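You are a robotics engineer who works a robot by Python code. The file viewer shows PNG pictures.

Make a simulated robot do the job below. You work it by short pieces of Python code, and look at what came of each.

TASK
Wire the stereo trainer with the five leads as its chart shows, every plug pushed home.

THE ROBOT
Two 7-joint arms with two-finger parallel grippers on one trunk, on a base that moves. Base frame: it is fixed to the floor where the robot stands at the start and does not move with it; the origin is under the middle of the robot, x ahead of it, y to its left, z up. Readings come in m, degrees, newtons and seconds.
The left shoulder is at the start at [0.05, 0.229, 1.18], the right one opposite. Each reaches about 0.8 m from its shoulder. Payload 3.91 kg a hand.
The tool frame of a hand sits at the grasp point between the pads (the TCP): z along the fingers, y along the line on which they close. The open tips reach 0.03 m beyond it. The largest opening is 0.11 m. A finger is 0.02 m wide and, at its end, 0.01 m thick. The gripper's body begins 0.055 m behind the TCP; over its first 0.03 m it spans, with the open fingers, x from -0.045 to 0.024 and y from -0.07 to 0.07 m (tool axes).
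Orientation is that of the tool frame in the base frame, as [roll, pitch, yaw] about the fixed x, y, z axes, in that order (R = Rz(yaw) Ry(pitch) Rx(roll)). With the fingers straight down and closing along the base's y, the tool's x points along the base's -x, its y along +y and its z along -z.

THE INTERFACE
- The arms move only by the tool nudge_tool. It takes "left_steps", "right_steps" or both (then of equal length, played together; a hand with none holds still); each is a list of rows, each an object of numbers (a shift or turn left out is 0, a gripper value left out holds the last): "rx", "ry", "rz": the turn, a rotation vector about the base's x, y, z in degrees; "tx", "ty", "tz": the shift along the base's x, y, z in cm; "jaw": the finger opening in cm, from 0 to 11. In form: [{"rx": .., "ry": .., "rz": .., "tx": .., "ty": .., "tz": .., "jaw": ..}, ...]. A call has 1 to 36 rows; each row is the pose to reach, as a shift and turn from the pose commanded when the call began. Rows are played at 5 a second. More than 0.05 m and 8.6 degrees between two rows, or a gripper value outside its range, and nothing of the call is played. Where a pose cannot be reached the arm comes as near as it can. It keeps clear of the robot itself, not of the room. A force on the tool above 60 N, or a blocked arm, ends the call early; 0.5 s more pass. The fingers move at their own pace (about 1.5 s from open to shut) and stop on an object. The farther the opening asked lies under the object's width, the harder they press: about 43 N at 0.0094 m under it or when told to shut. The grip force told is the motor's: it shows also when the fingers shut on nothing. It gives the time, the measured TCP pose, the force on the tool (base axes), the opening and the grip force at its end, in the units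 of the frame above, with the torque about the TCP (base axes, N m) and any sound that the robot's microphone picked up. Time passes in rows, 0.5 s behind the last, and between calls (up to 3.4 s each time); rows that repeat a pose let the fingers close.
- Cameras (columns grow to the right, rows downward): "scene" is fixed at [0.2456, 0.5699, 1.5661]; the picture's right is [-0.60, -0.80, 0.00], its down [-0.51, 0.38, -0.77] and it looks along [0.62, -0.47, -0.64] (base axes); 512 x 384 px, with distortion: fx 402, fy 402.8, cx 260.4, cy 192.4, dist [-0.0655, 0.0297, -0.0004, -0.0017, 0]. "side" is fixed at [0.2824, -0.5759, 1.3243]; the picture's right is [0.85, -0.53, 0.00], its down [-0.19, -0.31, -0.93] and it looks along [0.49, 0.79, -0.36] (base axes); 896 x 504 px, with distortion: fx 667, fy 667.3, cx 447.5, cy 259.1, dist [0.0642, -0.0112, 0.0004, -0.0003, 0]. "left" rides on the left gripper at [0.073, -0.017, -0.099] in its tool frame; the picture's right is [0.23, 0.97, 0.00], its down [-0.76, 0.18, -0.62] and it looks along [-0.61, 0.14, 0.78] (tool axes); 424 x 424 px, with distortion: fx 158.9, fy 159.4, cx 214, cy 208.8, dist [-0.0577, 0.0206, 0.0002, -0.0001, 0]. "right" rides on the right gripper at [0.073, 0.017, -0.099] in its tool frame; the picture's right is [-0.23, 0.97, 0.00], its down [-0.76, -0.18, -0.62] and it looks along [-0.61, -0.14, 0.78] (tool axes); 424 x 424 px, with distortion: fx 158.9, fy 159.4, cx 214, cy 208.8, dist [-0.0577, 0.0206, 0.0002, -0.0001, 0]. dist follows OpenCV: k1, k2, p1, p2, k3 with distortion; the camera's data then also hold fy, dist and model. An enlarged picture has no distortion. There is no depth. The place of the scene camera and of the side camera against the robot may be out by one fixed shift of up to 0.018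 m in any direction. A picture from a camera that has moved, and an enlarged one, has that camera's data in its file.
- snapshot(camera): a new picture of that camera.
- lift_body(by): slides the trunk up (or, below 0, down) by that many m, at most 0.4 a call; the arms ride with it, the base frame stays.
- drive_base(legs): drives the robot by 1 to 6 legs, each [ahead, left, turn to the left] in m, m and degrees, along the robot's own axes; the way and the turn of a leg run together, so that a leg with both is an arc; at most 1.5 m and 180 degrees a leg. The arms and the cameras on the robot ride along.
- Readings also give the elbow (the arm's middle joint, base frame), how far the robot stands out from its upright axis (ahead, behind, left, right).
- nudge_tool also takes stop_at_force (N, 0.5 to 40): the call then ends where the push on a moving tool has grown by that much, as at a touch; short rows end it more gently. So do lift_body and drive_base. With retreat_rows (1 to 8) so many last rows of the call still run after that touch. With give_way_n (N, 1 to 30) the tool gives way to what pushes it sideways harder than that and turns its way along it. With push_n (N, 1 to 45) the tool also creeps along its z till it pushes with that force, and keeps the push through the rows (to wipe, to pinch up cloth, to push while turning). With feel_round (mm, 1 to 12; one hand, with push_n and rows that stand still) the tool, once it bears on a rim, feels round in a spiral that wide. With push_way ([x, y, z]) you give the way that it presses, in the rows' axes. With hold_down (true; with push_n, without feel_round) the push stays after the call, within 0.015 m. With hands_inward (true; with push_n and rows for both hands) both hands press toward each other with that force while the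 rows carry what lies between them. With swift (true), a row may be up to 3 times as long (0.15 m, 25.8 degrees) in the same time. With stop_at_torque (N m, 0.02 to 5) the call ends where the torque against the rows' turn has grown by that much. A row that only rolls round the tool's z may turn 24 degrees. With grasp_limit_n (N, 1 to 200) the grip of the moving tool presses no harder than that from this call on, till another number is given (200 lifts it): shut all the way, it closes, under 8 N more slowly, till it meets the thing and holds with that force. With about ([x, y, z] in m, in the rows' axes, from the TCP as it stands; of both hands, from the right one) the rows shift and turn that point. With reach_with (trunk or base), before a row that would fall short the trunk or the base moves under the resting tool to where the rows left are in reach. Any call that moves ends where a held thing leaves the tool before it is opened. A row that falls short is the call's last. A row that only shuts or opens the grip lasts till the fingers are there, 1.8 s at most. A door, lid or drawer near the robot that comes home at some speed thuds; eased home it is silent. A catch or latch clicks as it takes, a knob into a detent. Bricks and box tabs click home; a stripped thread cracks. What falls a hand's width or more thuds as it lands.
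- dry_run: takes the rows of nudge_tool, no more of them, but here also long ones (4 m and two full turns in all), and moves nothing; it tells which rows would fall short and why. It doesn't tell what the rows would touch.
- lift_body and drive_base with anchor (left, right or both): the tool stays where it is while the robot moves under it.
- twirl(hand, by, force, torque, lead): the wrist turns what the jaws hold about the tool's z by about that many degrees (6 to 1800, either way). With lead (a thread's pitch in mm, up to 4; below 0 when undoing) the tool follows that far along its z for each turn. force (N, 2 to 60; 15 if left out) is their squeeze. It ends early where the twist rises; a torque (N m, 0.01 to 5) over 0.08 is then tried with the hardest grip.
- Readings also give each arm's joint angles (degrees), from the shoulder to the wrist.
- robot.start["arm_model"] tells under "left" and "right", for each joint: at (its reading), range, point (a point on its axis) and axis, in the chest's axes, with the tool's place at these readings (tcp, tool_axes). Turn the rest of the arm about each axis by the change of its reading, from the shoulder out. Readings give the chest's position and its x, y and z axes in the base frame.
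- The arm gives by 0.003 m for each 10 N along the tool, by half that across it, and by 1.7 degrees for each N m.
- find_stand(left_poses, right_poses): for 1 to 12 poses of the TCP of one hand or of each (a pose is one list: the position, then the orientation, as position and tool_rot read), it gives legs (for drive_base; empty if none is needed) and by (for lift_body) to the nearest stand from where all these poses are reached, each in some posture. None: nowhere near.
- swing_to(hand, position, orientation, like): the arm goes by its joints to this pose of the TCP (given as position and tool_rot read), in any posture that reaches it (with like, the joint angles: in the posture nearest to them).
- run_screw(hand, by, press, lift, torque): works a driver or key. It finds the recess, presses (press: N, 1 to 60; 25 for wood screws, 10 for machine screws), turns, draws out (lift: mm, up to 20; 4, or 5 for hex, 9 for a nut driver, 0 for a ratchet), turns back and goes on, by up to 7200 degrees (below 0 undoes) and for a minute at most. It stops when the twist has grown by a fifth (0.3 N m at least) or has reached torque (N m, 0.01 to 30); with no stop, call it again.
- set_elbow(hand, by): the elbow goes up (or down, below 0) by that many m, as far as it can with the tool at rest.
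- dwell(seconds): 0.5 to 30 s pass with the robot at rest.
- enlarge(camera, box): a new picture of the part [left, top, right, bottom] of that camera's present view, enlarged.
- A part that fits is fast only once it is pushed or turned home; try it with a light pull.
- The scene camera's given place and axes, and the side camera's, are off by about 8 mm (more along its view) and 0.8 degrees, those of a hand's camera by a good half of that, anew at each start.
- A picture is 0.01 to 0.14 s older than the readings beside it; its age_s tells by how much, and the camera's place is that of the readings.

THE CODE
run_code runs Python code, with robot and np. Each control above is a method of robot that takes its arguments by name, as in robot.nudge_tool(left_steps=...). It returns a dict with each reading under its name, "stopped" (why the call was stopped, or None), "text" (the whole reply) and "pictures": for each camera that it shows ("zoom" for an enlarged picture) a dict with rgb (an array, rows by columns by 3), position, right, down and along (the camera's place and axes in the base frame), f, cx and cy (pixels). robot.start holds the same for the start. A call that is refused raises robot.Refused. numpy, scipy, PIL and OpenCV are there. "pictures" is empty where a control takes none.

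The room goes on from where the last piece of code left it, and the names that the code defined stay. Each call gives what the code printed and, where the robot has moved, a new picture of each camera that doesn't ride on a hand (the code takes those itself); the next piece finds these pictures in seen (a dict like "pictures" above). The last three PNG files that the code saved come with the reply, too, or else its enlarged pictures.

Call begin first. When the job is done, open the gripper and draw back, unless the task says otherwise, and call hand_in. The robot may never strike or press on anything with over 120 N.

Request:
begin()

```text
The code runs in /workdir/runs/start0.
time: 0.0
left_position: [0.3318, 0.2513, 1.1776]
left_tool_rot: [-180.0, 0.1, 180.0]
left_force: [0.9, 0.2, 0.3]
left_wrist_torque: [-0.02, 0.01, 0.02]
left_finger_gap: 0.1101
left_gripper_force: 0.0
left_joint angles: [-17.1, 127.5, 42.2, 120.0, -49.5, 87.8, -131.3]
left_elbow: [0.1231, 0.4671, 1.3649]
right_position: [0.403, -0.1052, 1.1831]
right_tool_rot: [-180.0, 0.0, 179.9]
right_force: [-1.2, -0.3, 1.3]
right_wrist_torque: [0.05, 0.01, 0.02]
right_finger_gap: 0.1099
right_gripper_force: 0.0
right_joint angles: [121.2, 31.9, -93.1, 100.3, -61.5, 98.2, -110.1]
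right_elbow: [0.2861, -0.373, 1.3193]
trunk travel left (down, up): [-0.4, 0.103]
robot x, y, heading: [-0.0014, 0.0003, -0.1]
stands out: [0.448, 0.295, 0.54, 0.435]
chest position: [-0.0002, 0.0003, 1.1798]
chest axes: [[1.0, 0.0, 0.0], [0.0, 1.0, 0.0], [0.0, 0.0, 1.0]]
at 0 s; pictures: scene, side
```

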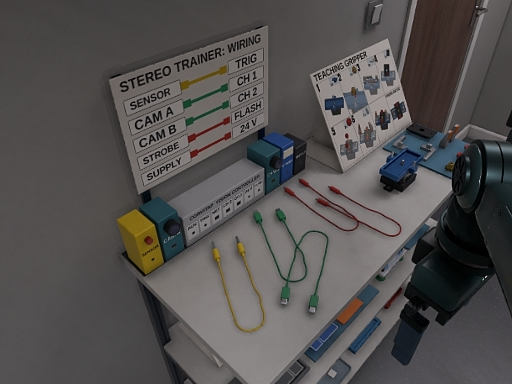

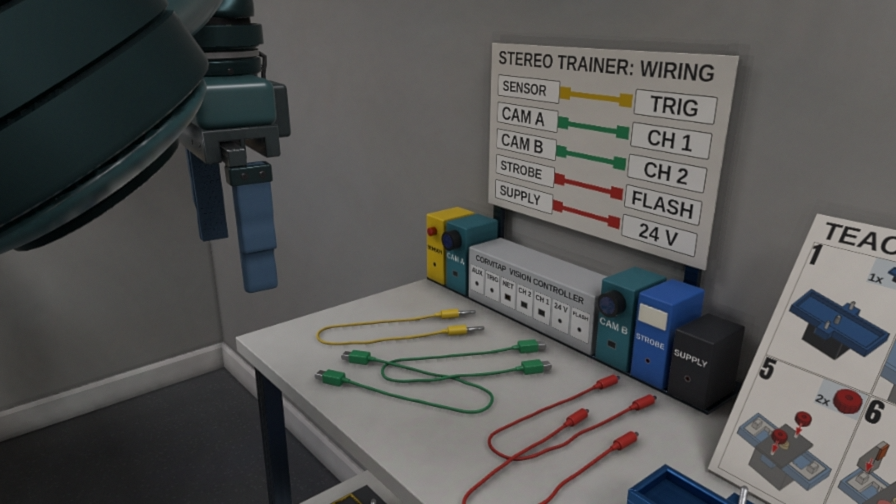

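```python
from PIL import Image
import cv2, json
print({k:(v if k not in('pictures',) else list(v.keys())) for k,v in robot.start.items() if k!='text'})
def save(p,name,scale=1):
    im=Image.fromarray(p['rgb'])
    if scale!=1: im=im.resize((int(im.width*scale),int(im.height*scale)),Image.LANCZOS)
    im.save(name)
r=robot.enlarge(camera='side',box=[410,190,770,420]); save(r['pictures']['zoom'],'a.png')
print({k:v for k,v in r['pictures']['zoom'].items() if k!='rgb'})
r=robot.enlarge(camera='side',box=[300,290,680,504]); save(r['pictures']['zoom'],'b.png')
r=robot.enlarge(camera='scene',box=[110,120,420,350]); save(r['pictures']['zoom'],'c.png')
print(r['pictures']['zoom']['rgb'].shape)
```

```text
{'stopped': None, 'time': 0.0, 'left_position': [0.3318, 0.2513, 1.1776], 'left_tool_rot': [-180.0, 0.1, 180.0], 'left_force': [0.9, 0.2, 0.3], 'left_wrist_torque': [-0.02, 0.01, 0.02], 'left_finger_gap': 0.1101, 'left_gripper_force': 0.0, 'left_joint angles': [-17.1, 127.5, 42.2, 120.0, -49.5, 87.8, -131.3], 'left_elbow': [0.1231, 0.4671, 1.3649], 'right_position': [0.403, -0.1052, 1.1831], 'right_tool_rot': [-180.0, 0.0, 179.9], 'right_force': [-1.2, -0.3, 1.3], 'right_wrist_torque': [0.05, 0.01, 0.02], 'right_finger_gap': 0.1099, 'right_gripper_force': 0.0, 'right_joint angles': [121.2, 31.9, -93.1, 100.3, -61.5, 98.2, -110.1], 'right_elbow': [0.2861, -0.373, 1.3193], 'trunk travel left (down, up)': [-0.4, 0.103], 'robot x, y, heading': [-0.0014, 0.0003, -0.1], 'stands out': [0.448, 0.295, 0.54, 0.435], 'chest position': [-0.0002, 0.0003, 1.1798], 'chest axes': [[1.0, 0.0, 0.0], [0.0, 1.0, 0.0], [0.0, 0.0, 1.0]], 'pictures': ['scene', 'right', 'left', 'side'], 'arm_model': {'left': {'at': [-17.06, 127.46, 42.17, 120.05, -49.45, 87.79, -131.26], 'range': [[-66.0, 170.0], [-23.0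, 147.0], [-147.0, 147.0], [2.0, 144.0], [-164.0, 164.0], [-115.0, 115.0], [-172.0, 172.0]], 'point': [[0.05, 0.1646, 0.0], [0.05, 0.229, 0.0], [0.0666, 0.3028, 0.0541], [0.1226, 0.4669, 0.1861], [0.1977, 0.4045, 0.1954], [0.3322, 0.2513, 0.1876], [0.3322, 0.2513, 0.1326]], 'axis': [[0.0, -1.0, 0.0], [0.956, 0.0, -0.2934], [-0.1785, -0.7938, -0.5815], [0.4692, 0.4508, -0.7594], [-0.6593, 0.7509, 0.0384], [0.7514, 0.6598, -0.0001], [0.0, 0.0002, 1.0]], 'slides': [False, False, False, False, False, False, False], 'tcp': [0.3322, 0.2512, -0.0024], 'tool_axes': [[-1.0, -0.0005, 0.0], [-0.0005, 1.0, -0.0002], [0.0, -0.0002, -1.0]]}, 'right': {'at': [121.18, 31.87, -93.14, 100.29, -61.46, 98.25, -110.14], 'range': [[-66.0, 170.0], [-23.0, 147.0], [-147.0, 147.0], [2.0, 144.0], [-164.0, 164.0], [-115.0, 115.0], [-172.0, 172.0]], 'point': [[0.05, -0.1646, 0.0], [0.05, -0.229, 0.0], [0.1176, -0.2781, 0.0409], [0.2848, -0.3757, 0.1408], [0.3337, -0.2939, 0.1641], [0.4034, -0.1045, 0.1934], [0.4034, -0.1045, 0.1384]], 'axis': [[0.0, -1.0, 0.0], [0.5177, 0.0, -0.8555], [0.7266, -0.528, 0.4397], [-0.4922, 0.0466, 0.8692], [0.3419, 0.9287, 0.1438], [-0.9384, 0.3456, -0.0003], [0.0004, 0.0003, -1.0]], 'slides': [False, False, False, False, False, False, False], 'tcp': [0.4035, -0.1044, 0.0034], 'tool_axes': [[-1.0, 0.0013, -0.0004], [0.0013, 1.0, 0.0003], [0.0004, 0.0003, -1.0]]}}}
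{'position': array([ 0.2824, -0.5759,  1.3243]), 'right': array([ 0.8488, -0.5288,  0.    ]), 'down': array([-0.1913, -0.307 , -0.9323]), 'along': array([ 0.493 ,  0.7913, -0.3617]), 'f': 1471.5, 'cx': 138.4, 'cy': 152.1, 'age_s': 0.04}
(384, 512, 3)
at 0 s; pictures: a.png, b.png, c.png
```

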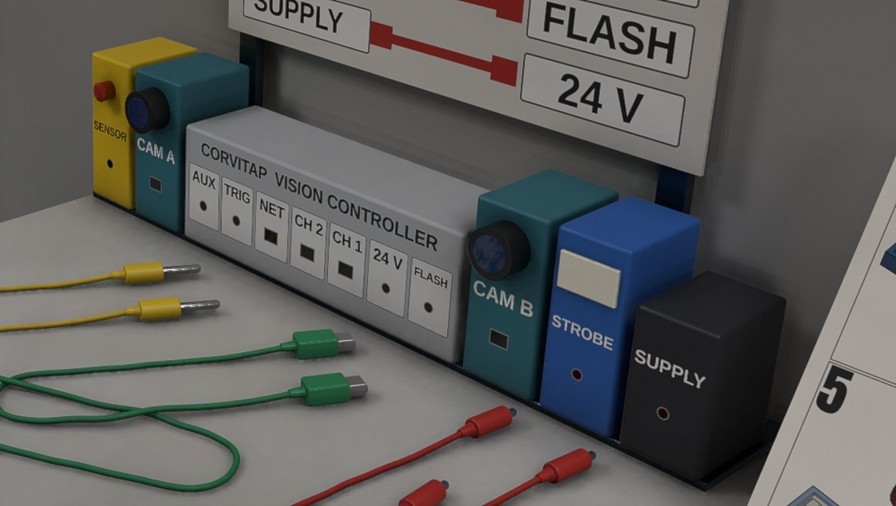

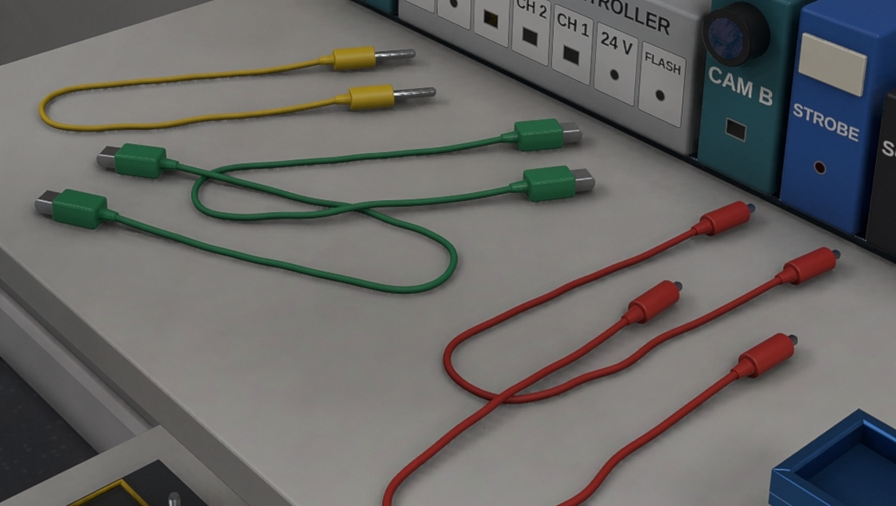

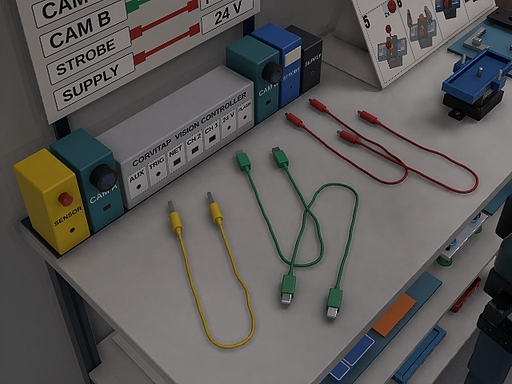

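```python
from scipy.spatial.transform import Rotation as Rot
P=robot.start['pictures']
for k in P: print(k,{a:b for a,b in P[k].items() if a!='rgb'})
save(P['left'],'a.png',2); save(P['right'],'b.png',2)
def ray(p,u,v):
    fx=p['f']; fy=p.get('fy',fx)
    d=p.get('dist',None)
    K=np.array([[fx,0,p['cx']],[0,fy,p['cy']],[0,0,1.]])
    if d is not None:
        x,y=cv2.undistortPointsIter(np.array([[[u,v]]],float),K,np.array(d,float),None,None,(cv2.TERM_CRITERIA_COUNT|cv2.TERM_CRITERIA_EPS,50,1e-9))[0,0]
    else: x,y=(u-p['cx'])/fx,(v-p['cy'])/fy
    dd=np.array(p['right'])*x+np.array(p['down'])*y+np.array(p['along'])
    return np.array(p['position'],float),dd/np.linalg.norm(dd)
def proj(p,X):
    X=np.atleast_2d(X)-np.array(p['position'])
    c=np.stack([X@np.array(p['right']),X@np.array(p['down']),X@np.array(p['along'])],1)
    fx=p['f']; fy=p.get('fy',fx)
    K=np.array([[fx,0,p['cx']],[0,fy,p['cy']],[0,0,1.]])
    d=np.array(p.get('dist',[0]*5),float)
    return cv2.projectPoints(c,np.zeros(3),np.zeros(3),K,d)[0][:,0]
def tri(rays):
    A=np.zeros((3,3));b=np.zeros(3)
    for o,d in rays:
        M=np.eye(3)-np.outer(d,d);A+=M;b+=M@o
    X=np.linalg.solve(A,b)
    return X,[float(np.linalg.norm(np.cross(X-o,d))) for o,d in rays]
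def onz(p,u,v,z):
    o,d=ray(p,u,v); return o+d*(z-o[2])/d[2]
np.set_printoptions(precision=4,suppress=True)
S,D=P['scene'],P['side']
for n,a,b in [('sensor',(153.5,260),(435,264.5)),('ytip1',(214,243),(475,311)),('ytip2',(237,237),(484,328)),('gtip',(284,304),(342,355)),('gtip2',(312,313),(316,376)),('rtip',(284,188),(618,377)),('flash',(254,191),(579.5,330)),('tablecorner',(248,384),(237,340))]:
    print(n,tri([ray(S,*a),ray(D,*b)]))
```

```text
scene {'position': array([0.2456, 0.5699, 1.5661]), 'right': array([-0.6045, -0.7966,  0.    ]), 'down': array([-0.5061,  0.384 , -0.7723]), 'along': array([ 0.6152, -0.4668, -0.6353]), 'f': 402.0, 'cx': 260.4, 'cy': 192.4, 'fy': 402.8, 'dist': array([-0.0655,  0.0297, -0.0004, -0.0017,  0.    ]), 'model': 'radial', 'age_s': 0.035}
right {'position': array([ 0.331 , -0.0879,  1.2828]), 'right': array([ 0.2285,  0.9736, -0.0011]), 'down': array([ 0.7612, -0.178 ,  0.6235]), 'along': array([ 0.6068, -0.1434, -0.7818]), 'f': 158.9, 'cx': 214.0, 'cy': 208.8, 'fy': 159.4, 'dist': array([-0.0577,  0.0206,  0.0002, -0.0001,  0.    ]), 'model': 'radial', 'age_s': 0.026}
left {'position': array([0.2598, 0.2328, 1.2772]), 'right': array([-2.275e-01,  9.737e-01,  7.000e-04]), 'down': array([0.7612, 0.1774, 0.6238]), 'along': array([ 0.6073,  0.1424, -0.7816]), 'f': 158.9, 'cx': 214.0, 'cy': 208.8, 'fy': 159.4, 'dist': array([-0.0577,  0.0206,  0.0002, -0.0001,  0.    ]), 'model': 'radial', 'age_s': 0.028}
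side {'position': array([ 0.2824, -0.5759,  1.3243]), 'right': array([ 0.8488, -0.5288,  0.    ]), 'down': array([-0.1913, -0.307 , -0.9323]), 'along': array([ 0.493 ,  0.7913, -0.3617]), 'f': 667.0, 'cx': 447.5, 'cy': 259.1, 'fy': 667.3, 'dist': array([ 0.0642, -0.0112,  0.0004, -0.0003,  0.    ]), 'model': 'radial', 'age_s': 0.04}
sensor (array([0.8657, 0.4   , 0.875 ]), [0.0029026924787375194, 0.0029026924787375176])
ytip1 (array([0.8531, 0.2499, 0.8453]), [0.0030286830171677285, 0.0030286830171677376])
ytip2 (array([0.834 , 0.1941, 0.8448]), [0.004892668874020247, 0.004892668874020422])
gtip (array([0.609 , 0.228 , 0.8478]), [0.006148236884405774, 0.006148236884405781])
gtip2 (array([0.557 , 0.1953, 0.8464]), [0.0064958856337863245, 0.00649588563378628])
rtip (array([ 0.9095, -0.0208,  0.8449]), [0.006917302336655068, 0.006917302336655085])
flash (array([0.9239, 0.0743, 0.8714]), [0.006982660474837967, 0.006982660474838106])
tablecorner (array([0.5108, 0.3854, 0.835 ]), [0.0162471286495808, 0.01624712864958051])
at 0 s; pictures: a.png, b.png
```

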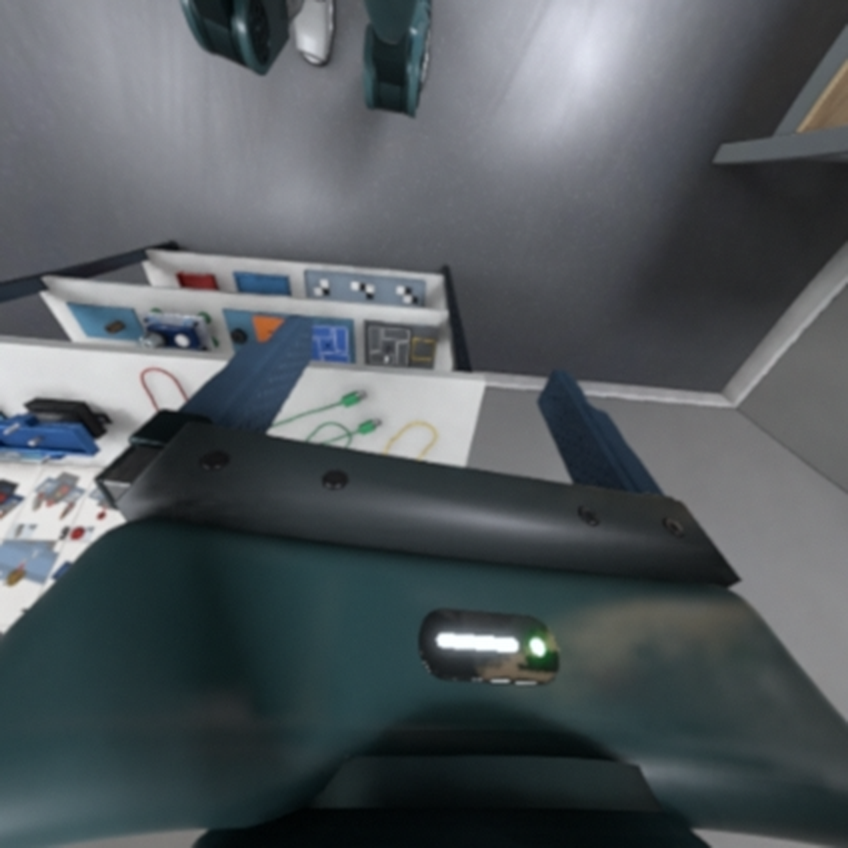

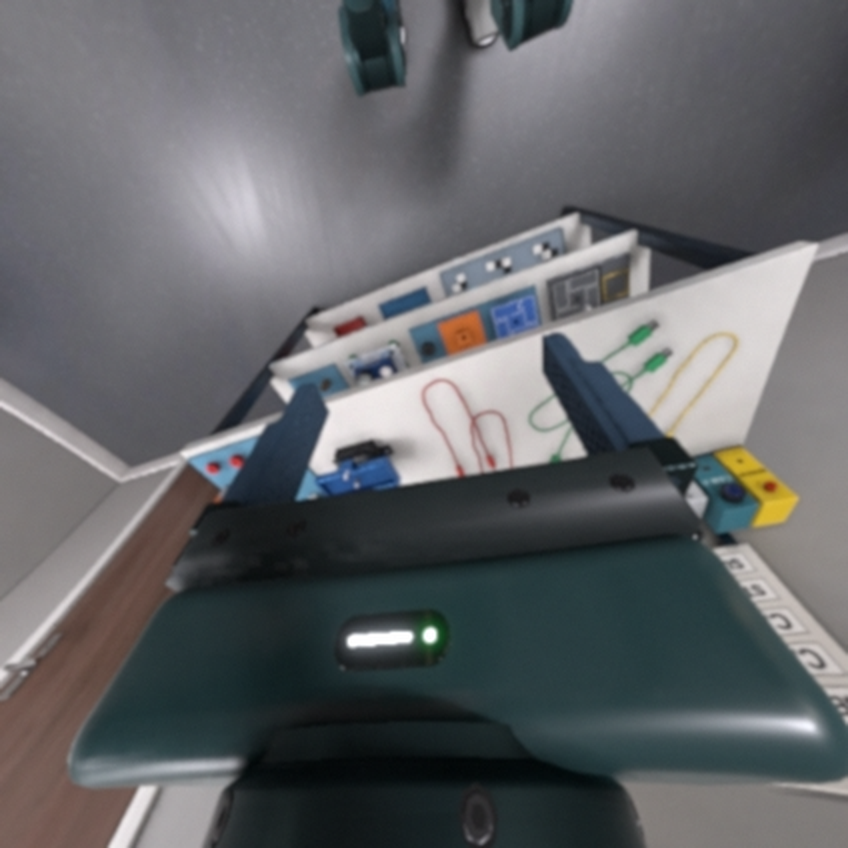

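```python
R_=P['right'];L_=P['left']
for uv in [(186,46),(255,23)]: print('wheel',onz(R_,*uv,0.1),onz(R_,*uv,0.05))
for uv in [(406,121),(92,224),(250,172)]: print('edge',onz(R_,*uv,0.84))
for uv in [(284,103),(157,154)]: print('foot',onz(R_,*uv,0.0))
for uv in [(242,187),(0,169)]: print('edgeL',onz(L_,*uv,0.84))
def zoom(cam,box,name=None):
    r=robot.enlarge(camera=cam,box=[int(b) for b in box]); p=r['pictures']['zoom']
    if name: save(p,name)
    return p
z1=zoom('side',[460,255,610,350],'a.png')
z2=zoom('side',[305,325,455,410],'b.png')
z3=zoom('side',[540,325,700,420],'c.png')
```

```text
wheel [ 0.1306 -0.1964  0.1   ] [ 0.1221 -0.201   0.05  ]
wheel [0.1338 0.1693 0.1   ] [0.1255 0.1802 0.05  ]
edge [0.509  0.3701 0.84  ]
edge [ 0.6391 -0.6599  0.84  ]
edge [ 0.5613 -0.0306  0.84  ]
foot [0.5322 0.3584 0.    ]
foot [ 0.663  -0.6471  0.    ]
edgeL [0.4931 0.3791 0.84  ]
edgeL [ 0.5966 -0.3504  0.84  ]
at 0 s; pictures: a.png, b.png, c.png
```

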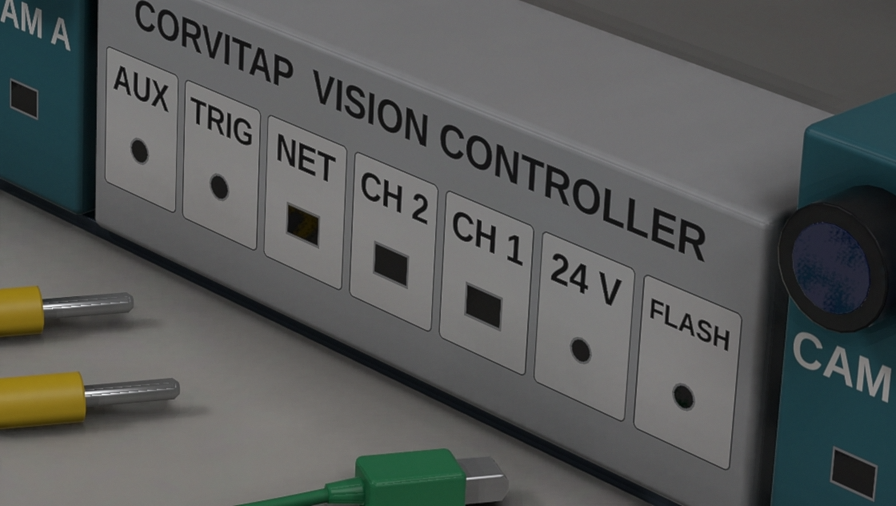

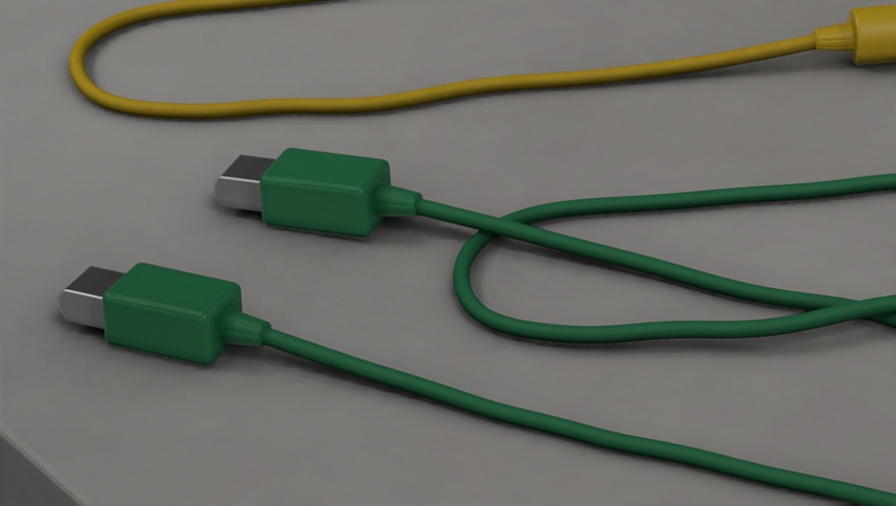

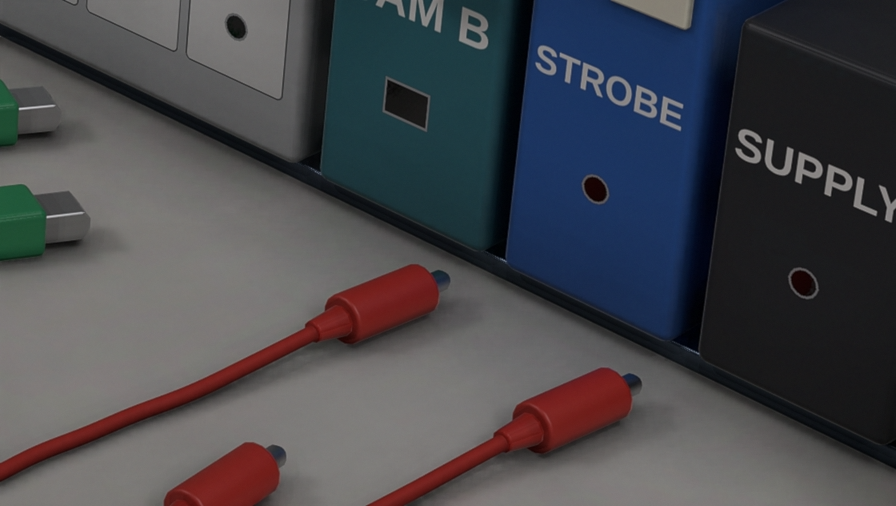

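```python
R0=np.diag([-1.,1,-1])
def Rt(yaw,tilt,roll=0):
    return Rot.from_euler('z',yaw,degrees=True).as_matrix()@Rot.from_euler('x',roll,degrees=True).as_matrix()@Rot.from_euler('y',-tilt,degrees=True).as_matrix()@R0
def eul(R): return [float(a) for a in Rot.from_matrix(R).as_euler('xyz',degrees=True)]
def mat(e): return Rot.from_euler('xyz',e,degrees=True).as_matrix()
def pose6(p,R): return [float(a) for a in p]+eul(R)
for n,a,b in [('sensor',(153.5,260),(435,264.5)),('aux',(192,229),(477.5,284)),('flash',(254,191),(579.5,330))]:
    print(n,tri([ray(S,*a),ray(D,*b)]))
zs=zoom('scene',[115,195,215,270],'a.png'); zs2=zoom('scene',[200,160,300,235],'b.png'); zs3=zoom('scene',[245,130,345,205],'c.png')
poses=[pose6([0.85,0.40,0.89],Rt(9,35)),pose6([0.93,-0.08,0.89],Rt(9,35)),pose6([0.85,-0.1,0.87],Rt(20,35)),pose6([0.6,0.2,0.87],Rt(0,0))]
r=robot.find_stand(left_poses=poses); print(r['text'])
r=robot.find_stand(left_poses=poses[:2]); print(r['text'])
```

```text
sensor (array([0.8657, 0.4   , 0.875 ]), [0.0029026924787375194, 0.0029026924787375176])
aux (array([0.8869, 0.2855, 0.8789]), [0.009679649553572646, 0.00967964955357242])
flash (array([0.9239, 0.0743, 0.8714]), [0.006982660474837967, 0.006982660474838106])
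legs: [[0.225, -0.075, 0.0], [0.0, 0.0, -30.0]]
by: -0.1
legs: [[0.225, -0.075, 0.0], [0.0, 0.0, -30.0]]
by: -0.1
at 0 s; pictures: scene, side, a.png, b.png, c.png
```

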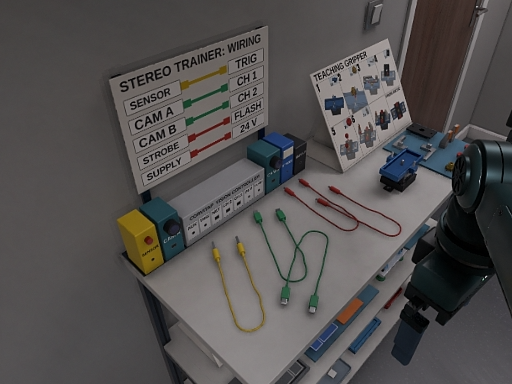

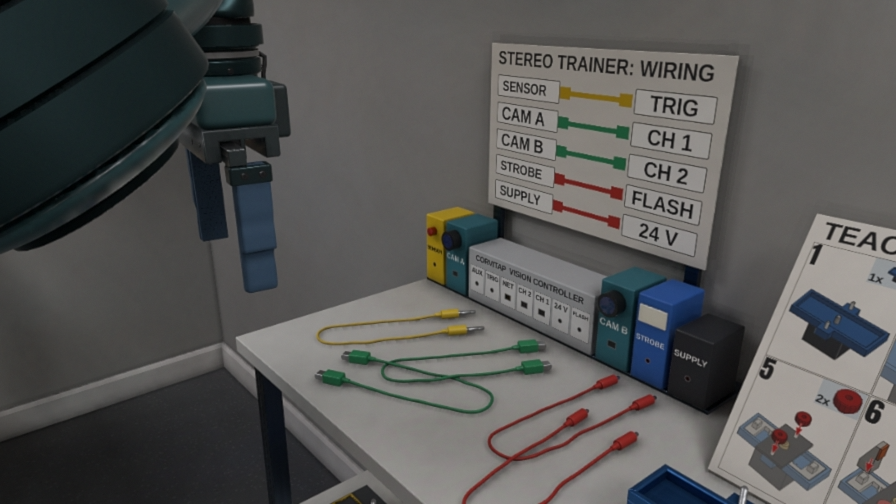

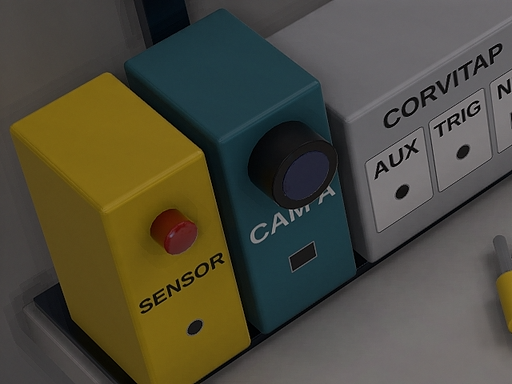

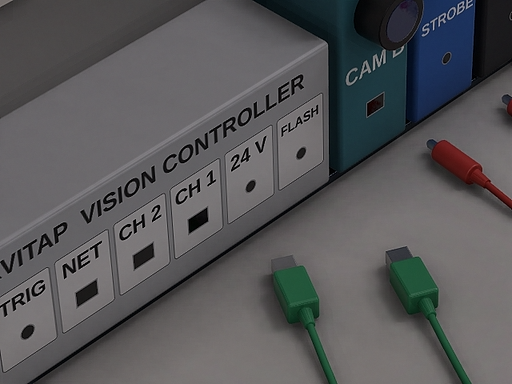

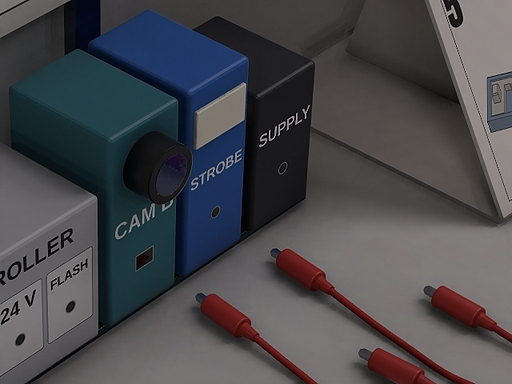

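```python
zd0=zoom('side',[415,215,535,320])
AM=robot.start['arm_model']
def fk(hand,q):
    m=AM[hand]; T=np.eye(4); pts=[]
    for i in range(7):
        a=np.array(m['axis'][i]);a/=np.linalg.norm(a);p=np.array(m['point'][i])
        pts.append((T@np.r_[p,1])[:3])
        R=Rot.from_rotvec(a*np.radians(q[i]-m['at'][i])).as_matrix()
        Ti=np.eye(4);Ti[:3,:3]=R;Ti[:3,3]=p-R@p
        T=T@Ti
    return (T@np.r_[m['tcp'],1])[:3],T[:3,:3]@np.array(m['tool_axes']).T,np.array(pts)
for q in ([0,0,0,0,0,0,0],[0,15,0,30,0,0,0],[-20,15,0,60,0,0,0],[-30,15,0,70,0,30,0],[-30,15,0,70,0,-30,0],[20,15,0,60,0,0,0]):
    p,R,pts=fk('right',q); print(q,p+[0,0,1.18],np.round(eul(R)),'elbow',pts[3]+[0,0,1.18])
p,R,pts=fk('left',[0,0,0,0,0,0,0]);print(p,eul(R))
```

```text
[0, 0, 0, 0, 0, 0, 0] [ 0.05   -0.229   0.3801] [ 180.   -0. -180.] elbow [ 0.07  -0.229  0.87 ]
[0, 15, 0, 30, 0, 0, 0] [ 0.2977 -0.4216  0.4611] [-163.   29. -171.] elbow [ 0.07   -0.3092  0.8806]
[-20, 15, 0, 60, 0, 0, 0] [ 0.2691 -0.377   0.512 ] [-162.   38. -163.] elbow [-0.0336 -0.3092  0.8918]
[-30, 15, 0, 70, 0, 30, 0] [ 0.2751 -0.332   0.6057] [-147.   66. -142.] elbow [-0.0824 -0.3092  0.9107]
[-30, 15, 0, 70, 0, -30, 0] [ 0.1327 -0.3782  0.4888] [-167.    9. -170.] elbow [-0.0824 -0.3092  0.9107]
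[20, 15, 0, 60, 0, 0, 0] [ 0.6472 -0.377   0.8091] [-123.   73. -129.] elbow [ 0.1712 -0.3092  0.9055]
[ 0.0498  0.2289 -0.8   ] [179.9976154438765, -0.003961731282191338, 179.9998611785703]
at 0 s; pictures: 014_zoom.png
```

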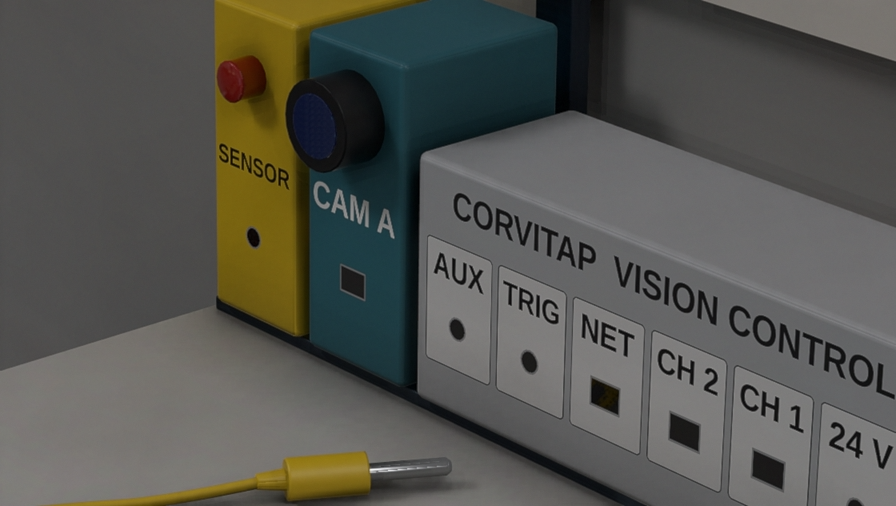

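```python
q=[-35,20,0,100,0,-55,0]
p,R,pts=fk('right',q); p=p+[0,0,1.18]; print(p,eul(R),pts[3]+[0,0,1.18])
last={}
def keep(r):
    last.update({k:v for k,v in r.items() if k not in('pictures','text')}); return r
keep(robot.start)
try:
    r=keep(robot.swing_to(hand='right',position=[float(a) for a in p],orientation=eul(R),like=q)); print(r['text'])
except robot.Refused as e: print('refused',e)
```

```text
[ 0.1993 -0.3698  0.6029] [-163.56515199423484, 7.966890523833965, -165.85284533316246] [-0.1007 -0.335   0.9299]
time: 5.7
left_position: [0.3319, 0.2514, 1.1776]
left_tool_rot: [-180.0, 0.1, 180.0]
left_force: [0.5, 0.3, -0.4]
left_wrist_torque: [-0.02, -0.02, -0.04]
left_finger_gap: 0.1101
left_gripper_force: 0.0
left_joint angles: [-17.0, 127.5, 42.2, 120.0, -49.4, 87.8, -131.3]
left_elbow: [0.1231, 0.4671, 1.3649]
right_position: [0.1985, -0.37, 0.6029]
right_tool_rot: [-163.6, 7.9, -166.1]
right_force: [-0.3, 0.8, 0.2]
right_wrist_torque: [0.0, 0.01, -0.01]
right_finger_gap: 0.1099
right_gripper_force: 0.0
right_joint angles: [-35.0, 20.6, -0.6, 100.1, 0.0, -55.2, 1.1]
right_elbow: [-0.1008, -0.3385, 0.9312]
trunk travel left (down, up): [-0.4, 0.103]
robot x, y, heading: [-0.0014, 0.0003, -0.1]
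stands out: [0.38, 0.295, 0.54, 0.44]
chest position: [-0.0001, 0.0003, 1.1793]
chest axes: [[1.0, 0.0, -0.0001], [0.0, 1.0, 0.0], [0.0001, 0.0, 1.0]]
at 6 s; pictures: scene, side
```

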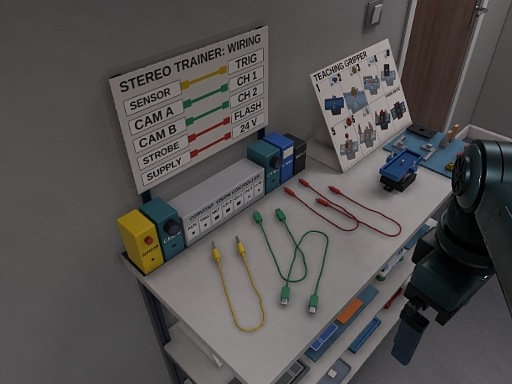

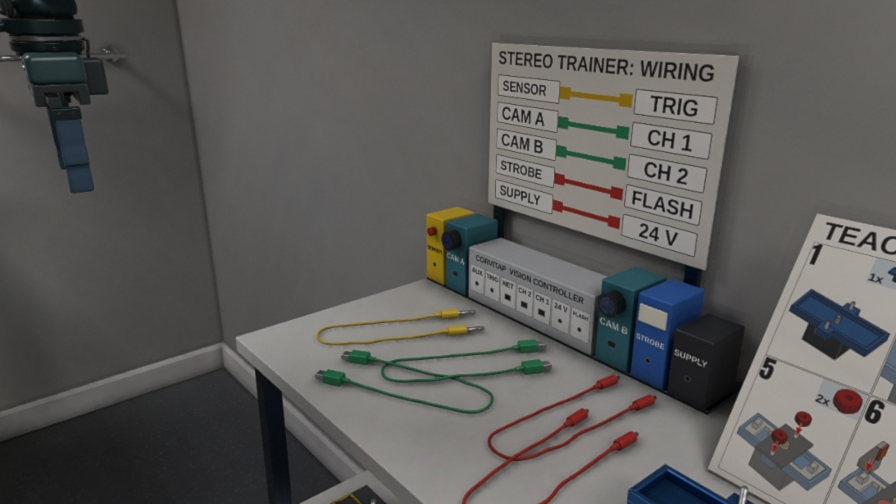

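```python
def snap(cam,name=None,scale=1):
    p=robot.snapshot(camera=cam)['pictures'][cam]
    if name: save(p,name,scale)
    return p
def cur(h='left'): return np.array(last[h+'_position']),mat(last[h+'_tool_rot'])
def row(dp,rv=(0,0,0),jaw=None):
    d=dict(tx=float(dp[0]*100),ty=float(dp[1]*100),tz=float(dp[2]*100),rx=float(rv[0]),ry=float(rv[1]),rz=float(rv[2]))
    if jaw is not None: d['jaw']=float(jaw)
    return d
def rows_to(p,R=None,jaw=None,h='left',step=0.03,astep=6,hold=1):
    p0,Rc=cur(h)
    dp=np.array(p)-p0
    rv=np.zeros(3) if R is None else Rot.from_matrix(R@Rc.T).as_rotvec(degrees=True)
    n=int(max(1,np.ceil(np.linalg.norm(dp)/step),np.ceil(np.linalg.norm(rv)/astep)))
    rows=[row(dp*(i+1)/n,rv*(i+1)/n,jaw) for i in range(n)]
    return rows+[rows[-1]]*hold
def brief(r,h='left'):
    print('t',r['time'],'p',r[h+'_position'],'rot',r[h+'_tool_rot'],'F',r[h+'_force'],'T',r[h+'_wrist_torque'],'gap',r[h+'_finger_gap'],'gf',r[h+'_gripper_force'],'stopped',r['stopped'])
    known=('time','left_','right_','trunk travel','robot x','stands out','chest')
    for l in r['text'].split('\n'):
        if l.strip() and not l.startswith(known): print('   >>',l)
def goto(p,R=None,jaw=None,h='left',step=0.03,astep=6,hold=1,**kw):
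    r=keep(robot.nudge_tool(**{h+'_steps':rows_to(p,R,jaw,h,step,astep,hold)},**kw)); brief(r,h); return r
def dry(p,R=None,h='left'):
    r=robot.dry_run(**{h+'_steps':rows_to(p,R,None,h,hold=0)}); print(r['text']); return r
snap('right','a.png',2)
dry([0.40,0.15,1.15],Rt(0,-25))
goto([0.40,0.15,1.15],Rt(0,-25))
pl=snap('left','b.png',2)
```

```text
every row is in reach
t 7.4 p [0.4014, 0.1504, 1.1499] rot [179.9, -25.0, -179.6] F [0.1, -0.4, 0.1] T [0.01, 0.01, -0.04] gap 0.1101 gf 0.0 stopped None
   >> left joints allow a turn about the tool's z of: [50.0, -290.0]
at 7 s; pictures: scene, side, a.png, b.png
```

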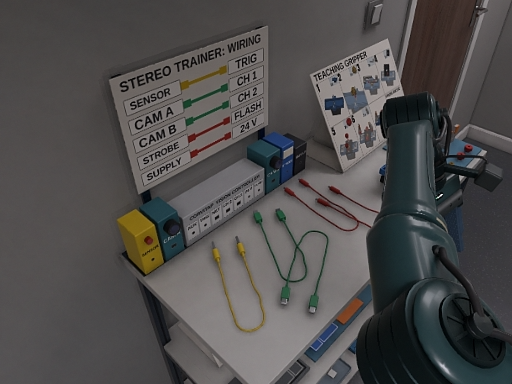

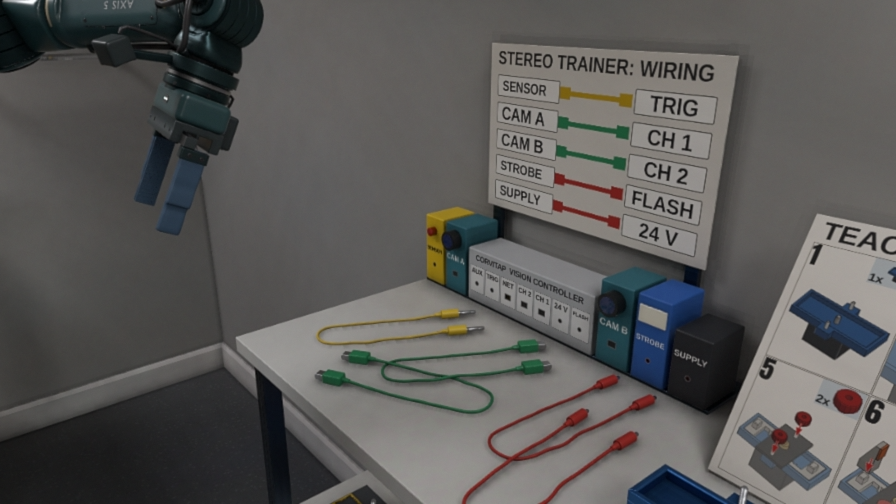

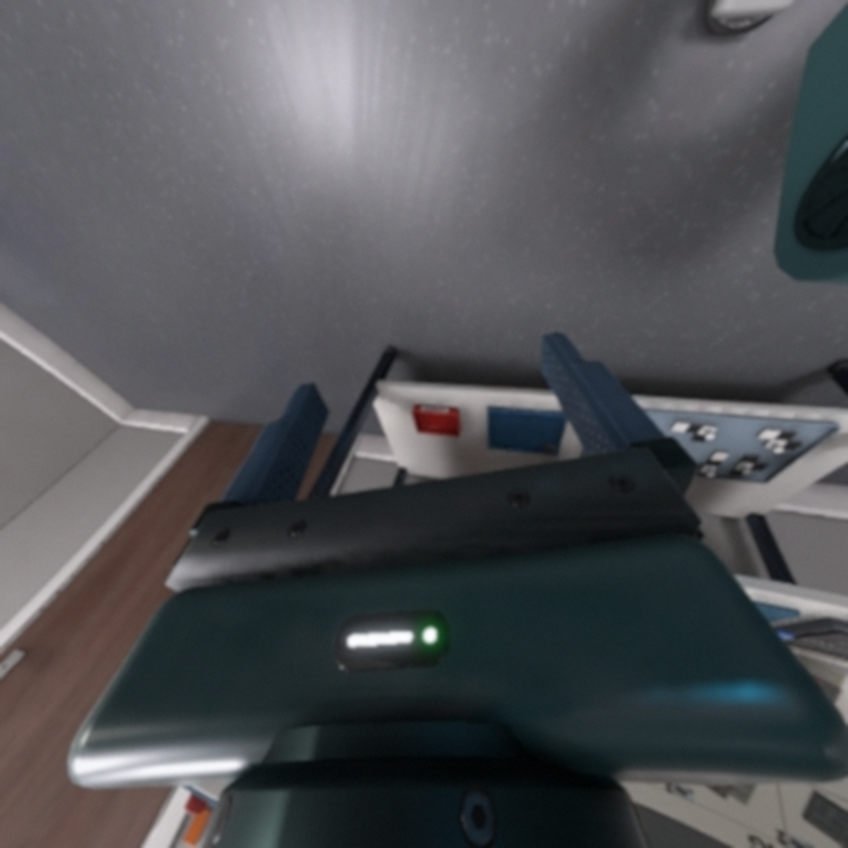

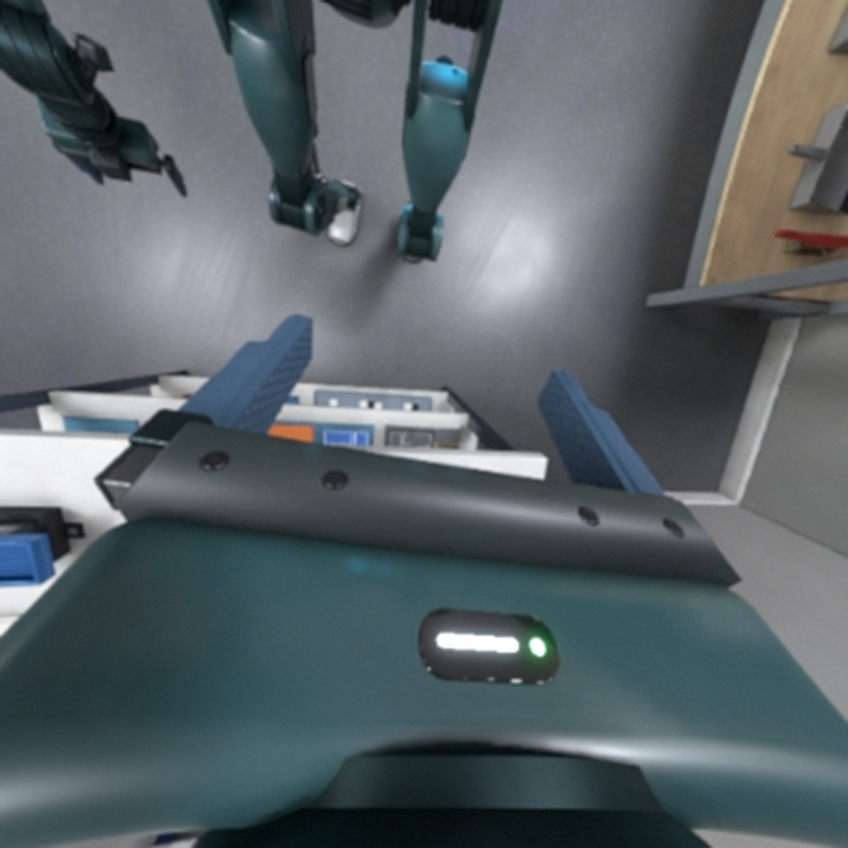

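```python
print('Lknee',tri([ray(L_,196,56),ray(pl,210,130)]))
print('Rknee',tri([ray(L_,118,33),ray(pl,148,115)]))
print('Rknee2',tri([ray(R_,186,46),ray(pl,148,115)]))
print('shelf1 corner',tri([ray(L_,222,137),ray(pl,223,196)]))
print('table corner',tri([ray(L_,242,187),ray(pl,273,227),ray(R_,406,121),ray(D,237,338)]))
```

```text
Lknee (array([0.1916, 0.151 , 0.485 ]), [0.0029460313526437393, 0.002946031352643795])
Rknee (array([ 0.1929, -0.1293,  0.4734]), [0.0011348880142050908, 0.0011348880142052129])
Rknee2 (array([ 0.1679, -0.1725,  0.3484]), [0.004831312683045018, 0.00483131268304515])
shelf1 corner (array([0.5318, 0.3537, 0.1081]), [0.0014047596462393713, 0.0014047596462394276])
table corner (array([0.5012, 0.3843, 0.8319]), [0.003849460415353805, 0.0068756126947743966, 0.01241587809253774, 0.005350049060347243])
at 7 s; pictures: none, as the robot has not moved
```

```python
r=keep(robot.drive_base(legs=[[0.22,-0.06,0],[0,0,-25]])); print(r['text'])
```

```text
time: 10.5
left_position: [0.6537, -0.0963, 1.1492]
left_tool_rot: [-180.0, -25.1, 155.2]
left_force: [0.1, 0.1, 0.0]
left_wrist_torque: [0.01, -0.01, 0.02]
left_finger_gap: 0.1101
left_gripper_force: 0.1
left_joint angles: [-63.0, 146.7, 77.1, 89.5, -46.6, 106.9, -121.9]
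left_elbow: [0.6507, 0.1589, 1.2989]
right_position: [0.2482, -0.4801, 0.6032]
right_tool_rot: [-163.5, 7.9, 168.9]
right_force: [0.3, -0.4, 0.1]
right_wrist_torque: [0.02, 0.0, -0.01]
right_finger_gap: 0.1099
right_gripper_force: 0.1
right_joint angles: [-34.9, 20.0, -0.2, 99.8, -0.1, -55.0, 0.3]
right_elbow: [-0.006, -0.3232, 0.931]
trunk travel left (down, up): [-0.401, 0.102]
robot x, y, heading: [0.2208, -0.0622, -25.0]
stands out: [0.539, 0.295, 0.451, 0.441]
chest position: [0.2252, -0.0619, 1.1805]
chest axes: [[0.9058, -0.4237, 0.0], [0.4237, 0.9058, -0.0001], [0.0, 0.0001, 1.0]]
at 10 s; pictures: scene, side
```

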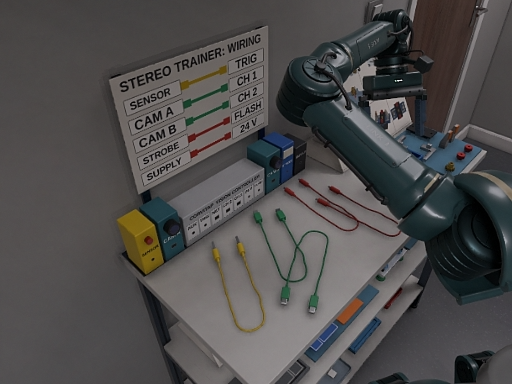

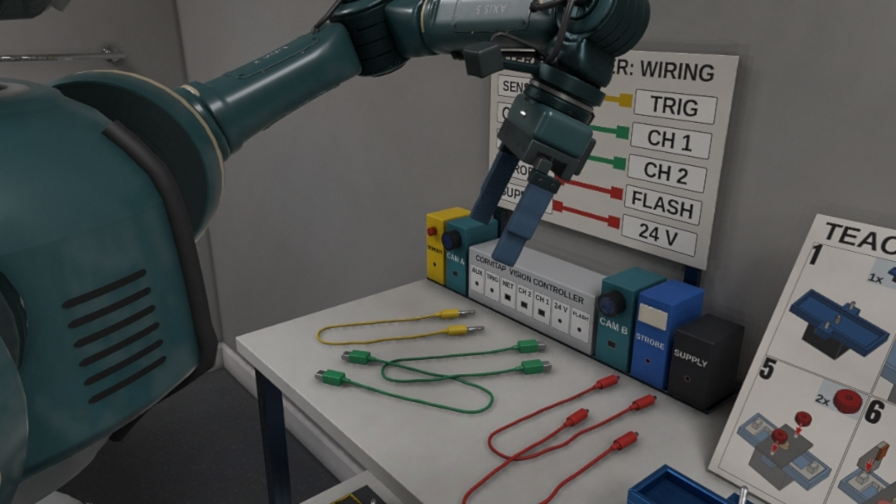

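```python
from scipy.optimize import least_squares
def chest(): return np.array(last['chest position']),np.array(last['chest axes']).T
def fkw(q,h='left'):
    c,A=chest(); p,R,pts=fk(h,q); return c+A@p,A@R,c+pts@A.T
print(fkw(last['left_joint angles'])[0],eul(fkw(last['left_joint angles'])[1]))
rng=np.array(AM['left']['range'])
def ik(p,R,q0,w=1e-4,h='left',ez=None):
    mid=rng.mean(1);half=(rng[:,1]-rng[:,0])/2
    def f(q):
        pp,RR,pts=fkw(q,h)
        e=np.r_[(pp-p)*10,Rot.from_matrix(RR@R.T).as_rotvec(),0.02*((q-mid)/half)**3]
        if ez is not None: e=np.r_[e,pts[3][2]-ez]
        return e
    s=least_squares(f,np.clip(q0,rng[:,0]+1,rng[:,1]-1),bounds=(rng[:,0],rng[:,1]))
    pp,RR,pts=fkw(s.x,h)
    return s.x,np.linalg.norm(pp-p),pts[3]
for nm,p,R in [('survey',[0.75,0.15,0.98],Rt(9,30)),('sensor',[0.84,0.395,0.89],Rt(9,35)),('mid',[0.88,0.18,0.89],Rt(9,35)),('supply',[0.93,-0.1,0.89],Rt(9,35)),('red',[0.85,-0.1,0.865],Rt(20,35)),('g2',[0.6,0.2,0.87],Rt(30,0)),('g2b',[0.6,0.2,0.87],Rt(-150,0)),('y',[0.8,0.2,0.865],Rt(-15,35))]:
    for ez in (None,1.1,1.2):
        q,e,el=ik(np.array(p),R,np.array([60,40,-40,90,0,-30,0.]),ez=ez)
        print(nm,ez,np.round(q),round(e,4),np.round(el,2))
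```

```text
[ 0.6533 -0.0955  1.1488] [179.90842874863674, -25.118538514723614, 155.22178232399034]
survey None [ -8. 102.  -6. 131.  58. -67.  86.] 0.0 [0.52 0.39 1.24]
survey 1.1 [ -6.  75.   6. 131.  50. -89.  70.] 0.0 [0.5  0.39 1.1 ]
survey 1.2 [ -2.  94.  -8. 131.  56. -73.  82.] 0.0 [0.52 0.4  1.2 ]
sensor None [ 19. 101. -59.  89.  73. -22.  47.] 0.0 [0.49 0.4  1.23]
sensor 1.1 [ 134.  110. -142.   89.   60.  -48.   27.] 0.0 [0.44 0.42 1.1 ]
sensor 1.2 [ 53.  99. -85.  89.  71. -28.  42.] 0.0 [0.48 0.41 1.2 ]
mid None [ 40.  75. -55.  99.  43. -61.  67.] 0.0 [0.56 0.36 1.11]
mid 1.1 [ 32.  73. -45.  99.  42. -63.  65.] 0.0 [0.55 0.36 1.1 ]
mid 1.2 [ 106.   73. -135.   99.   49.  -47.   83.] 0.0 [0.59 0.34 1.2 ]
supply None [ 68.  29. -76.  66.  37. -74.  76.] 0.0 [0.66 0.13 1.08]
supply 1.1 [ 73.  30. -86.  66.  43. -71.  80.] 0.0 [0.67 0.13 1.1 ]
supply 1.2 [  96.   23. -131.   66.   71.  -53.   94.] 0.0 [0.68 0.1  1.2 ]
red None [ 69.  31. -87.  82.  38. -85. 102.] 0.0 [0.66 0.14 1.08]
red 1.1 [ 73.  31. -94.  82.  42. -83. 105.] 0.0 [0.67 0.14 1.1 ]
red 1.2 [  96.   22. -131.   82.   65.  -64.  119.] 0.0 [0.68 0.09 1.2 ]
g2 None [ 21. 106. -60. 135.  72. -53.  95.] 0.0 [0.48 0.41 1.25]
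g2 1.1 [ 122.  115. -143.  135.   64.  -84.   82.] 0.0 [0.4  0.42 1.1 ]
g2 1.2 [ 64. 103. -97. 135.  70. -63.  91.] 0.0 [0.45 0.42 1.2 ]
g2b None [ 16. 106. -56. 135.  72. -51. -84.] 0.0 [0.49 0.4  1.25]
g2b 1.1 [ 122.  115. -143.  135.   64.  -84.  -98.] 0.0 [0.4  0.42 1.1 ]
g2b 1.2 [ 64. 103. -97. 135.  70. -63. -89.] 0.0 [0.45 0.42 1.2 ]
y None [ 16.  93. -49. 111.  44. -32.  59.] 0.0 [0.51 0.4  1.18]
y 1.1 [ 117.   95. -147.  111.   46.  -36.   51.] 0.0006 [0.49 0.41 1.16]
y 1.2 [-13.  96. -24. 111.  42. -30.  64.] 0.0 [0.52 0.39 1.2 ]
at 10 s; pictures: none, as the robot has not moved
```

```python
p=np.array([0.72,0.08,1.08]);R=Rt(9,15)
q,e,el=ik(p,R,np.array([50,75,-65,110,45,-65,75.]));print(q,e,el)
try:
    r=keep(robot.swing_to(hand='left',position=[float(a) for a in p],orientation=eul(R),like=[float(a) for a in q])); print(r['text'])
except robot.Refused as e: print('refused',e)
v0=snap('left','a.png',2)
```

```text
[108.0485  75.4952 -92.6842 124.5564  87.1654 -97.6902  81.7675] 1.0479249385703073e-05 [0.5763 0.3525 1.2096]
time: 16.5
left_position: [0.7197, 0.0793, 1.0796]
left_tool_rot: [179.9, 15.1, -170.9]
left_force: [-0.6, 0.0, -0.6]
left_wrist_torque: [0.0, -0.01, 0.02]
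left_finger_gap: 0.1101
left_gripper_force: 0.1
left_joint angles: [100.8, 75.5, -85.7, 125.0, 85.6, -98.8, 82.1]
left_elbow: [0.5794, 0.3523, 1.2062]
right_position: [0.248, -0.4803, 0.603]
right_tool_rot: [-163.6, 7.9, 168.7]
right_force: [1.1, 0.3, 0.5]
right_wrist_torque: [0.03, -0.02, -0.01]
right_finger_gap: 0.1099
right_gripper_force: 0.0
right_joint angles: [-34.4, 19.8, -0.3, 98.7, -0.3, -54.4, 0.3]
right_elbow: [-0.0069, -0.3232, 0.9336]
trunk travel left (down, up): [-0.401, 0.102]
robot x, y, heading: [0.2207, -0.0622, -25.0]
stands out: [0.438, 0.295, 0.587, 0.441]
chest position: [0.2252, -0.062, 1.1853]
chest axes: [[0.9056, -0.4241, 0.0], [0.4241, 0.9056, 0.0001], [-0.0001, 0.0, 1.0]]
at 16 s; pictures: scene, side, a.png
```

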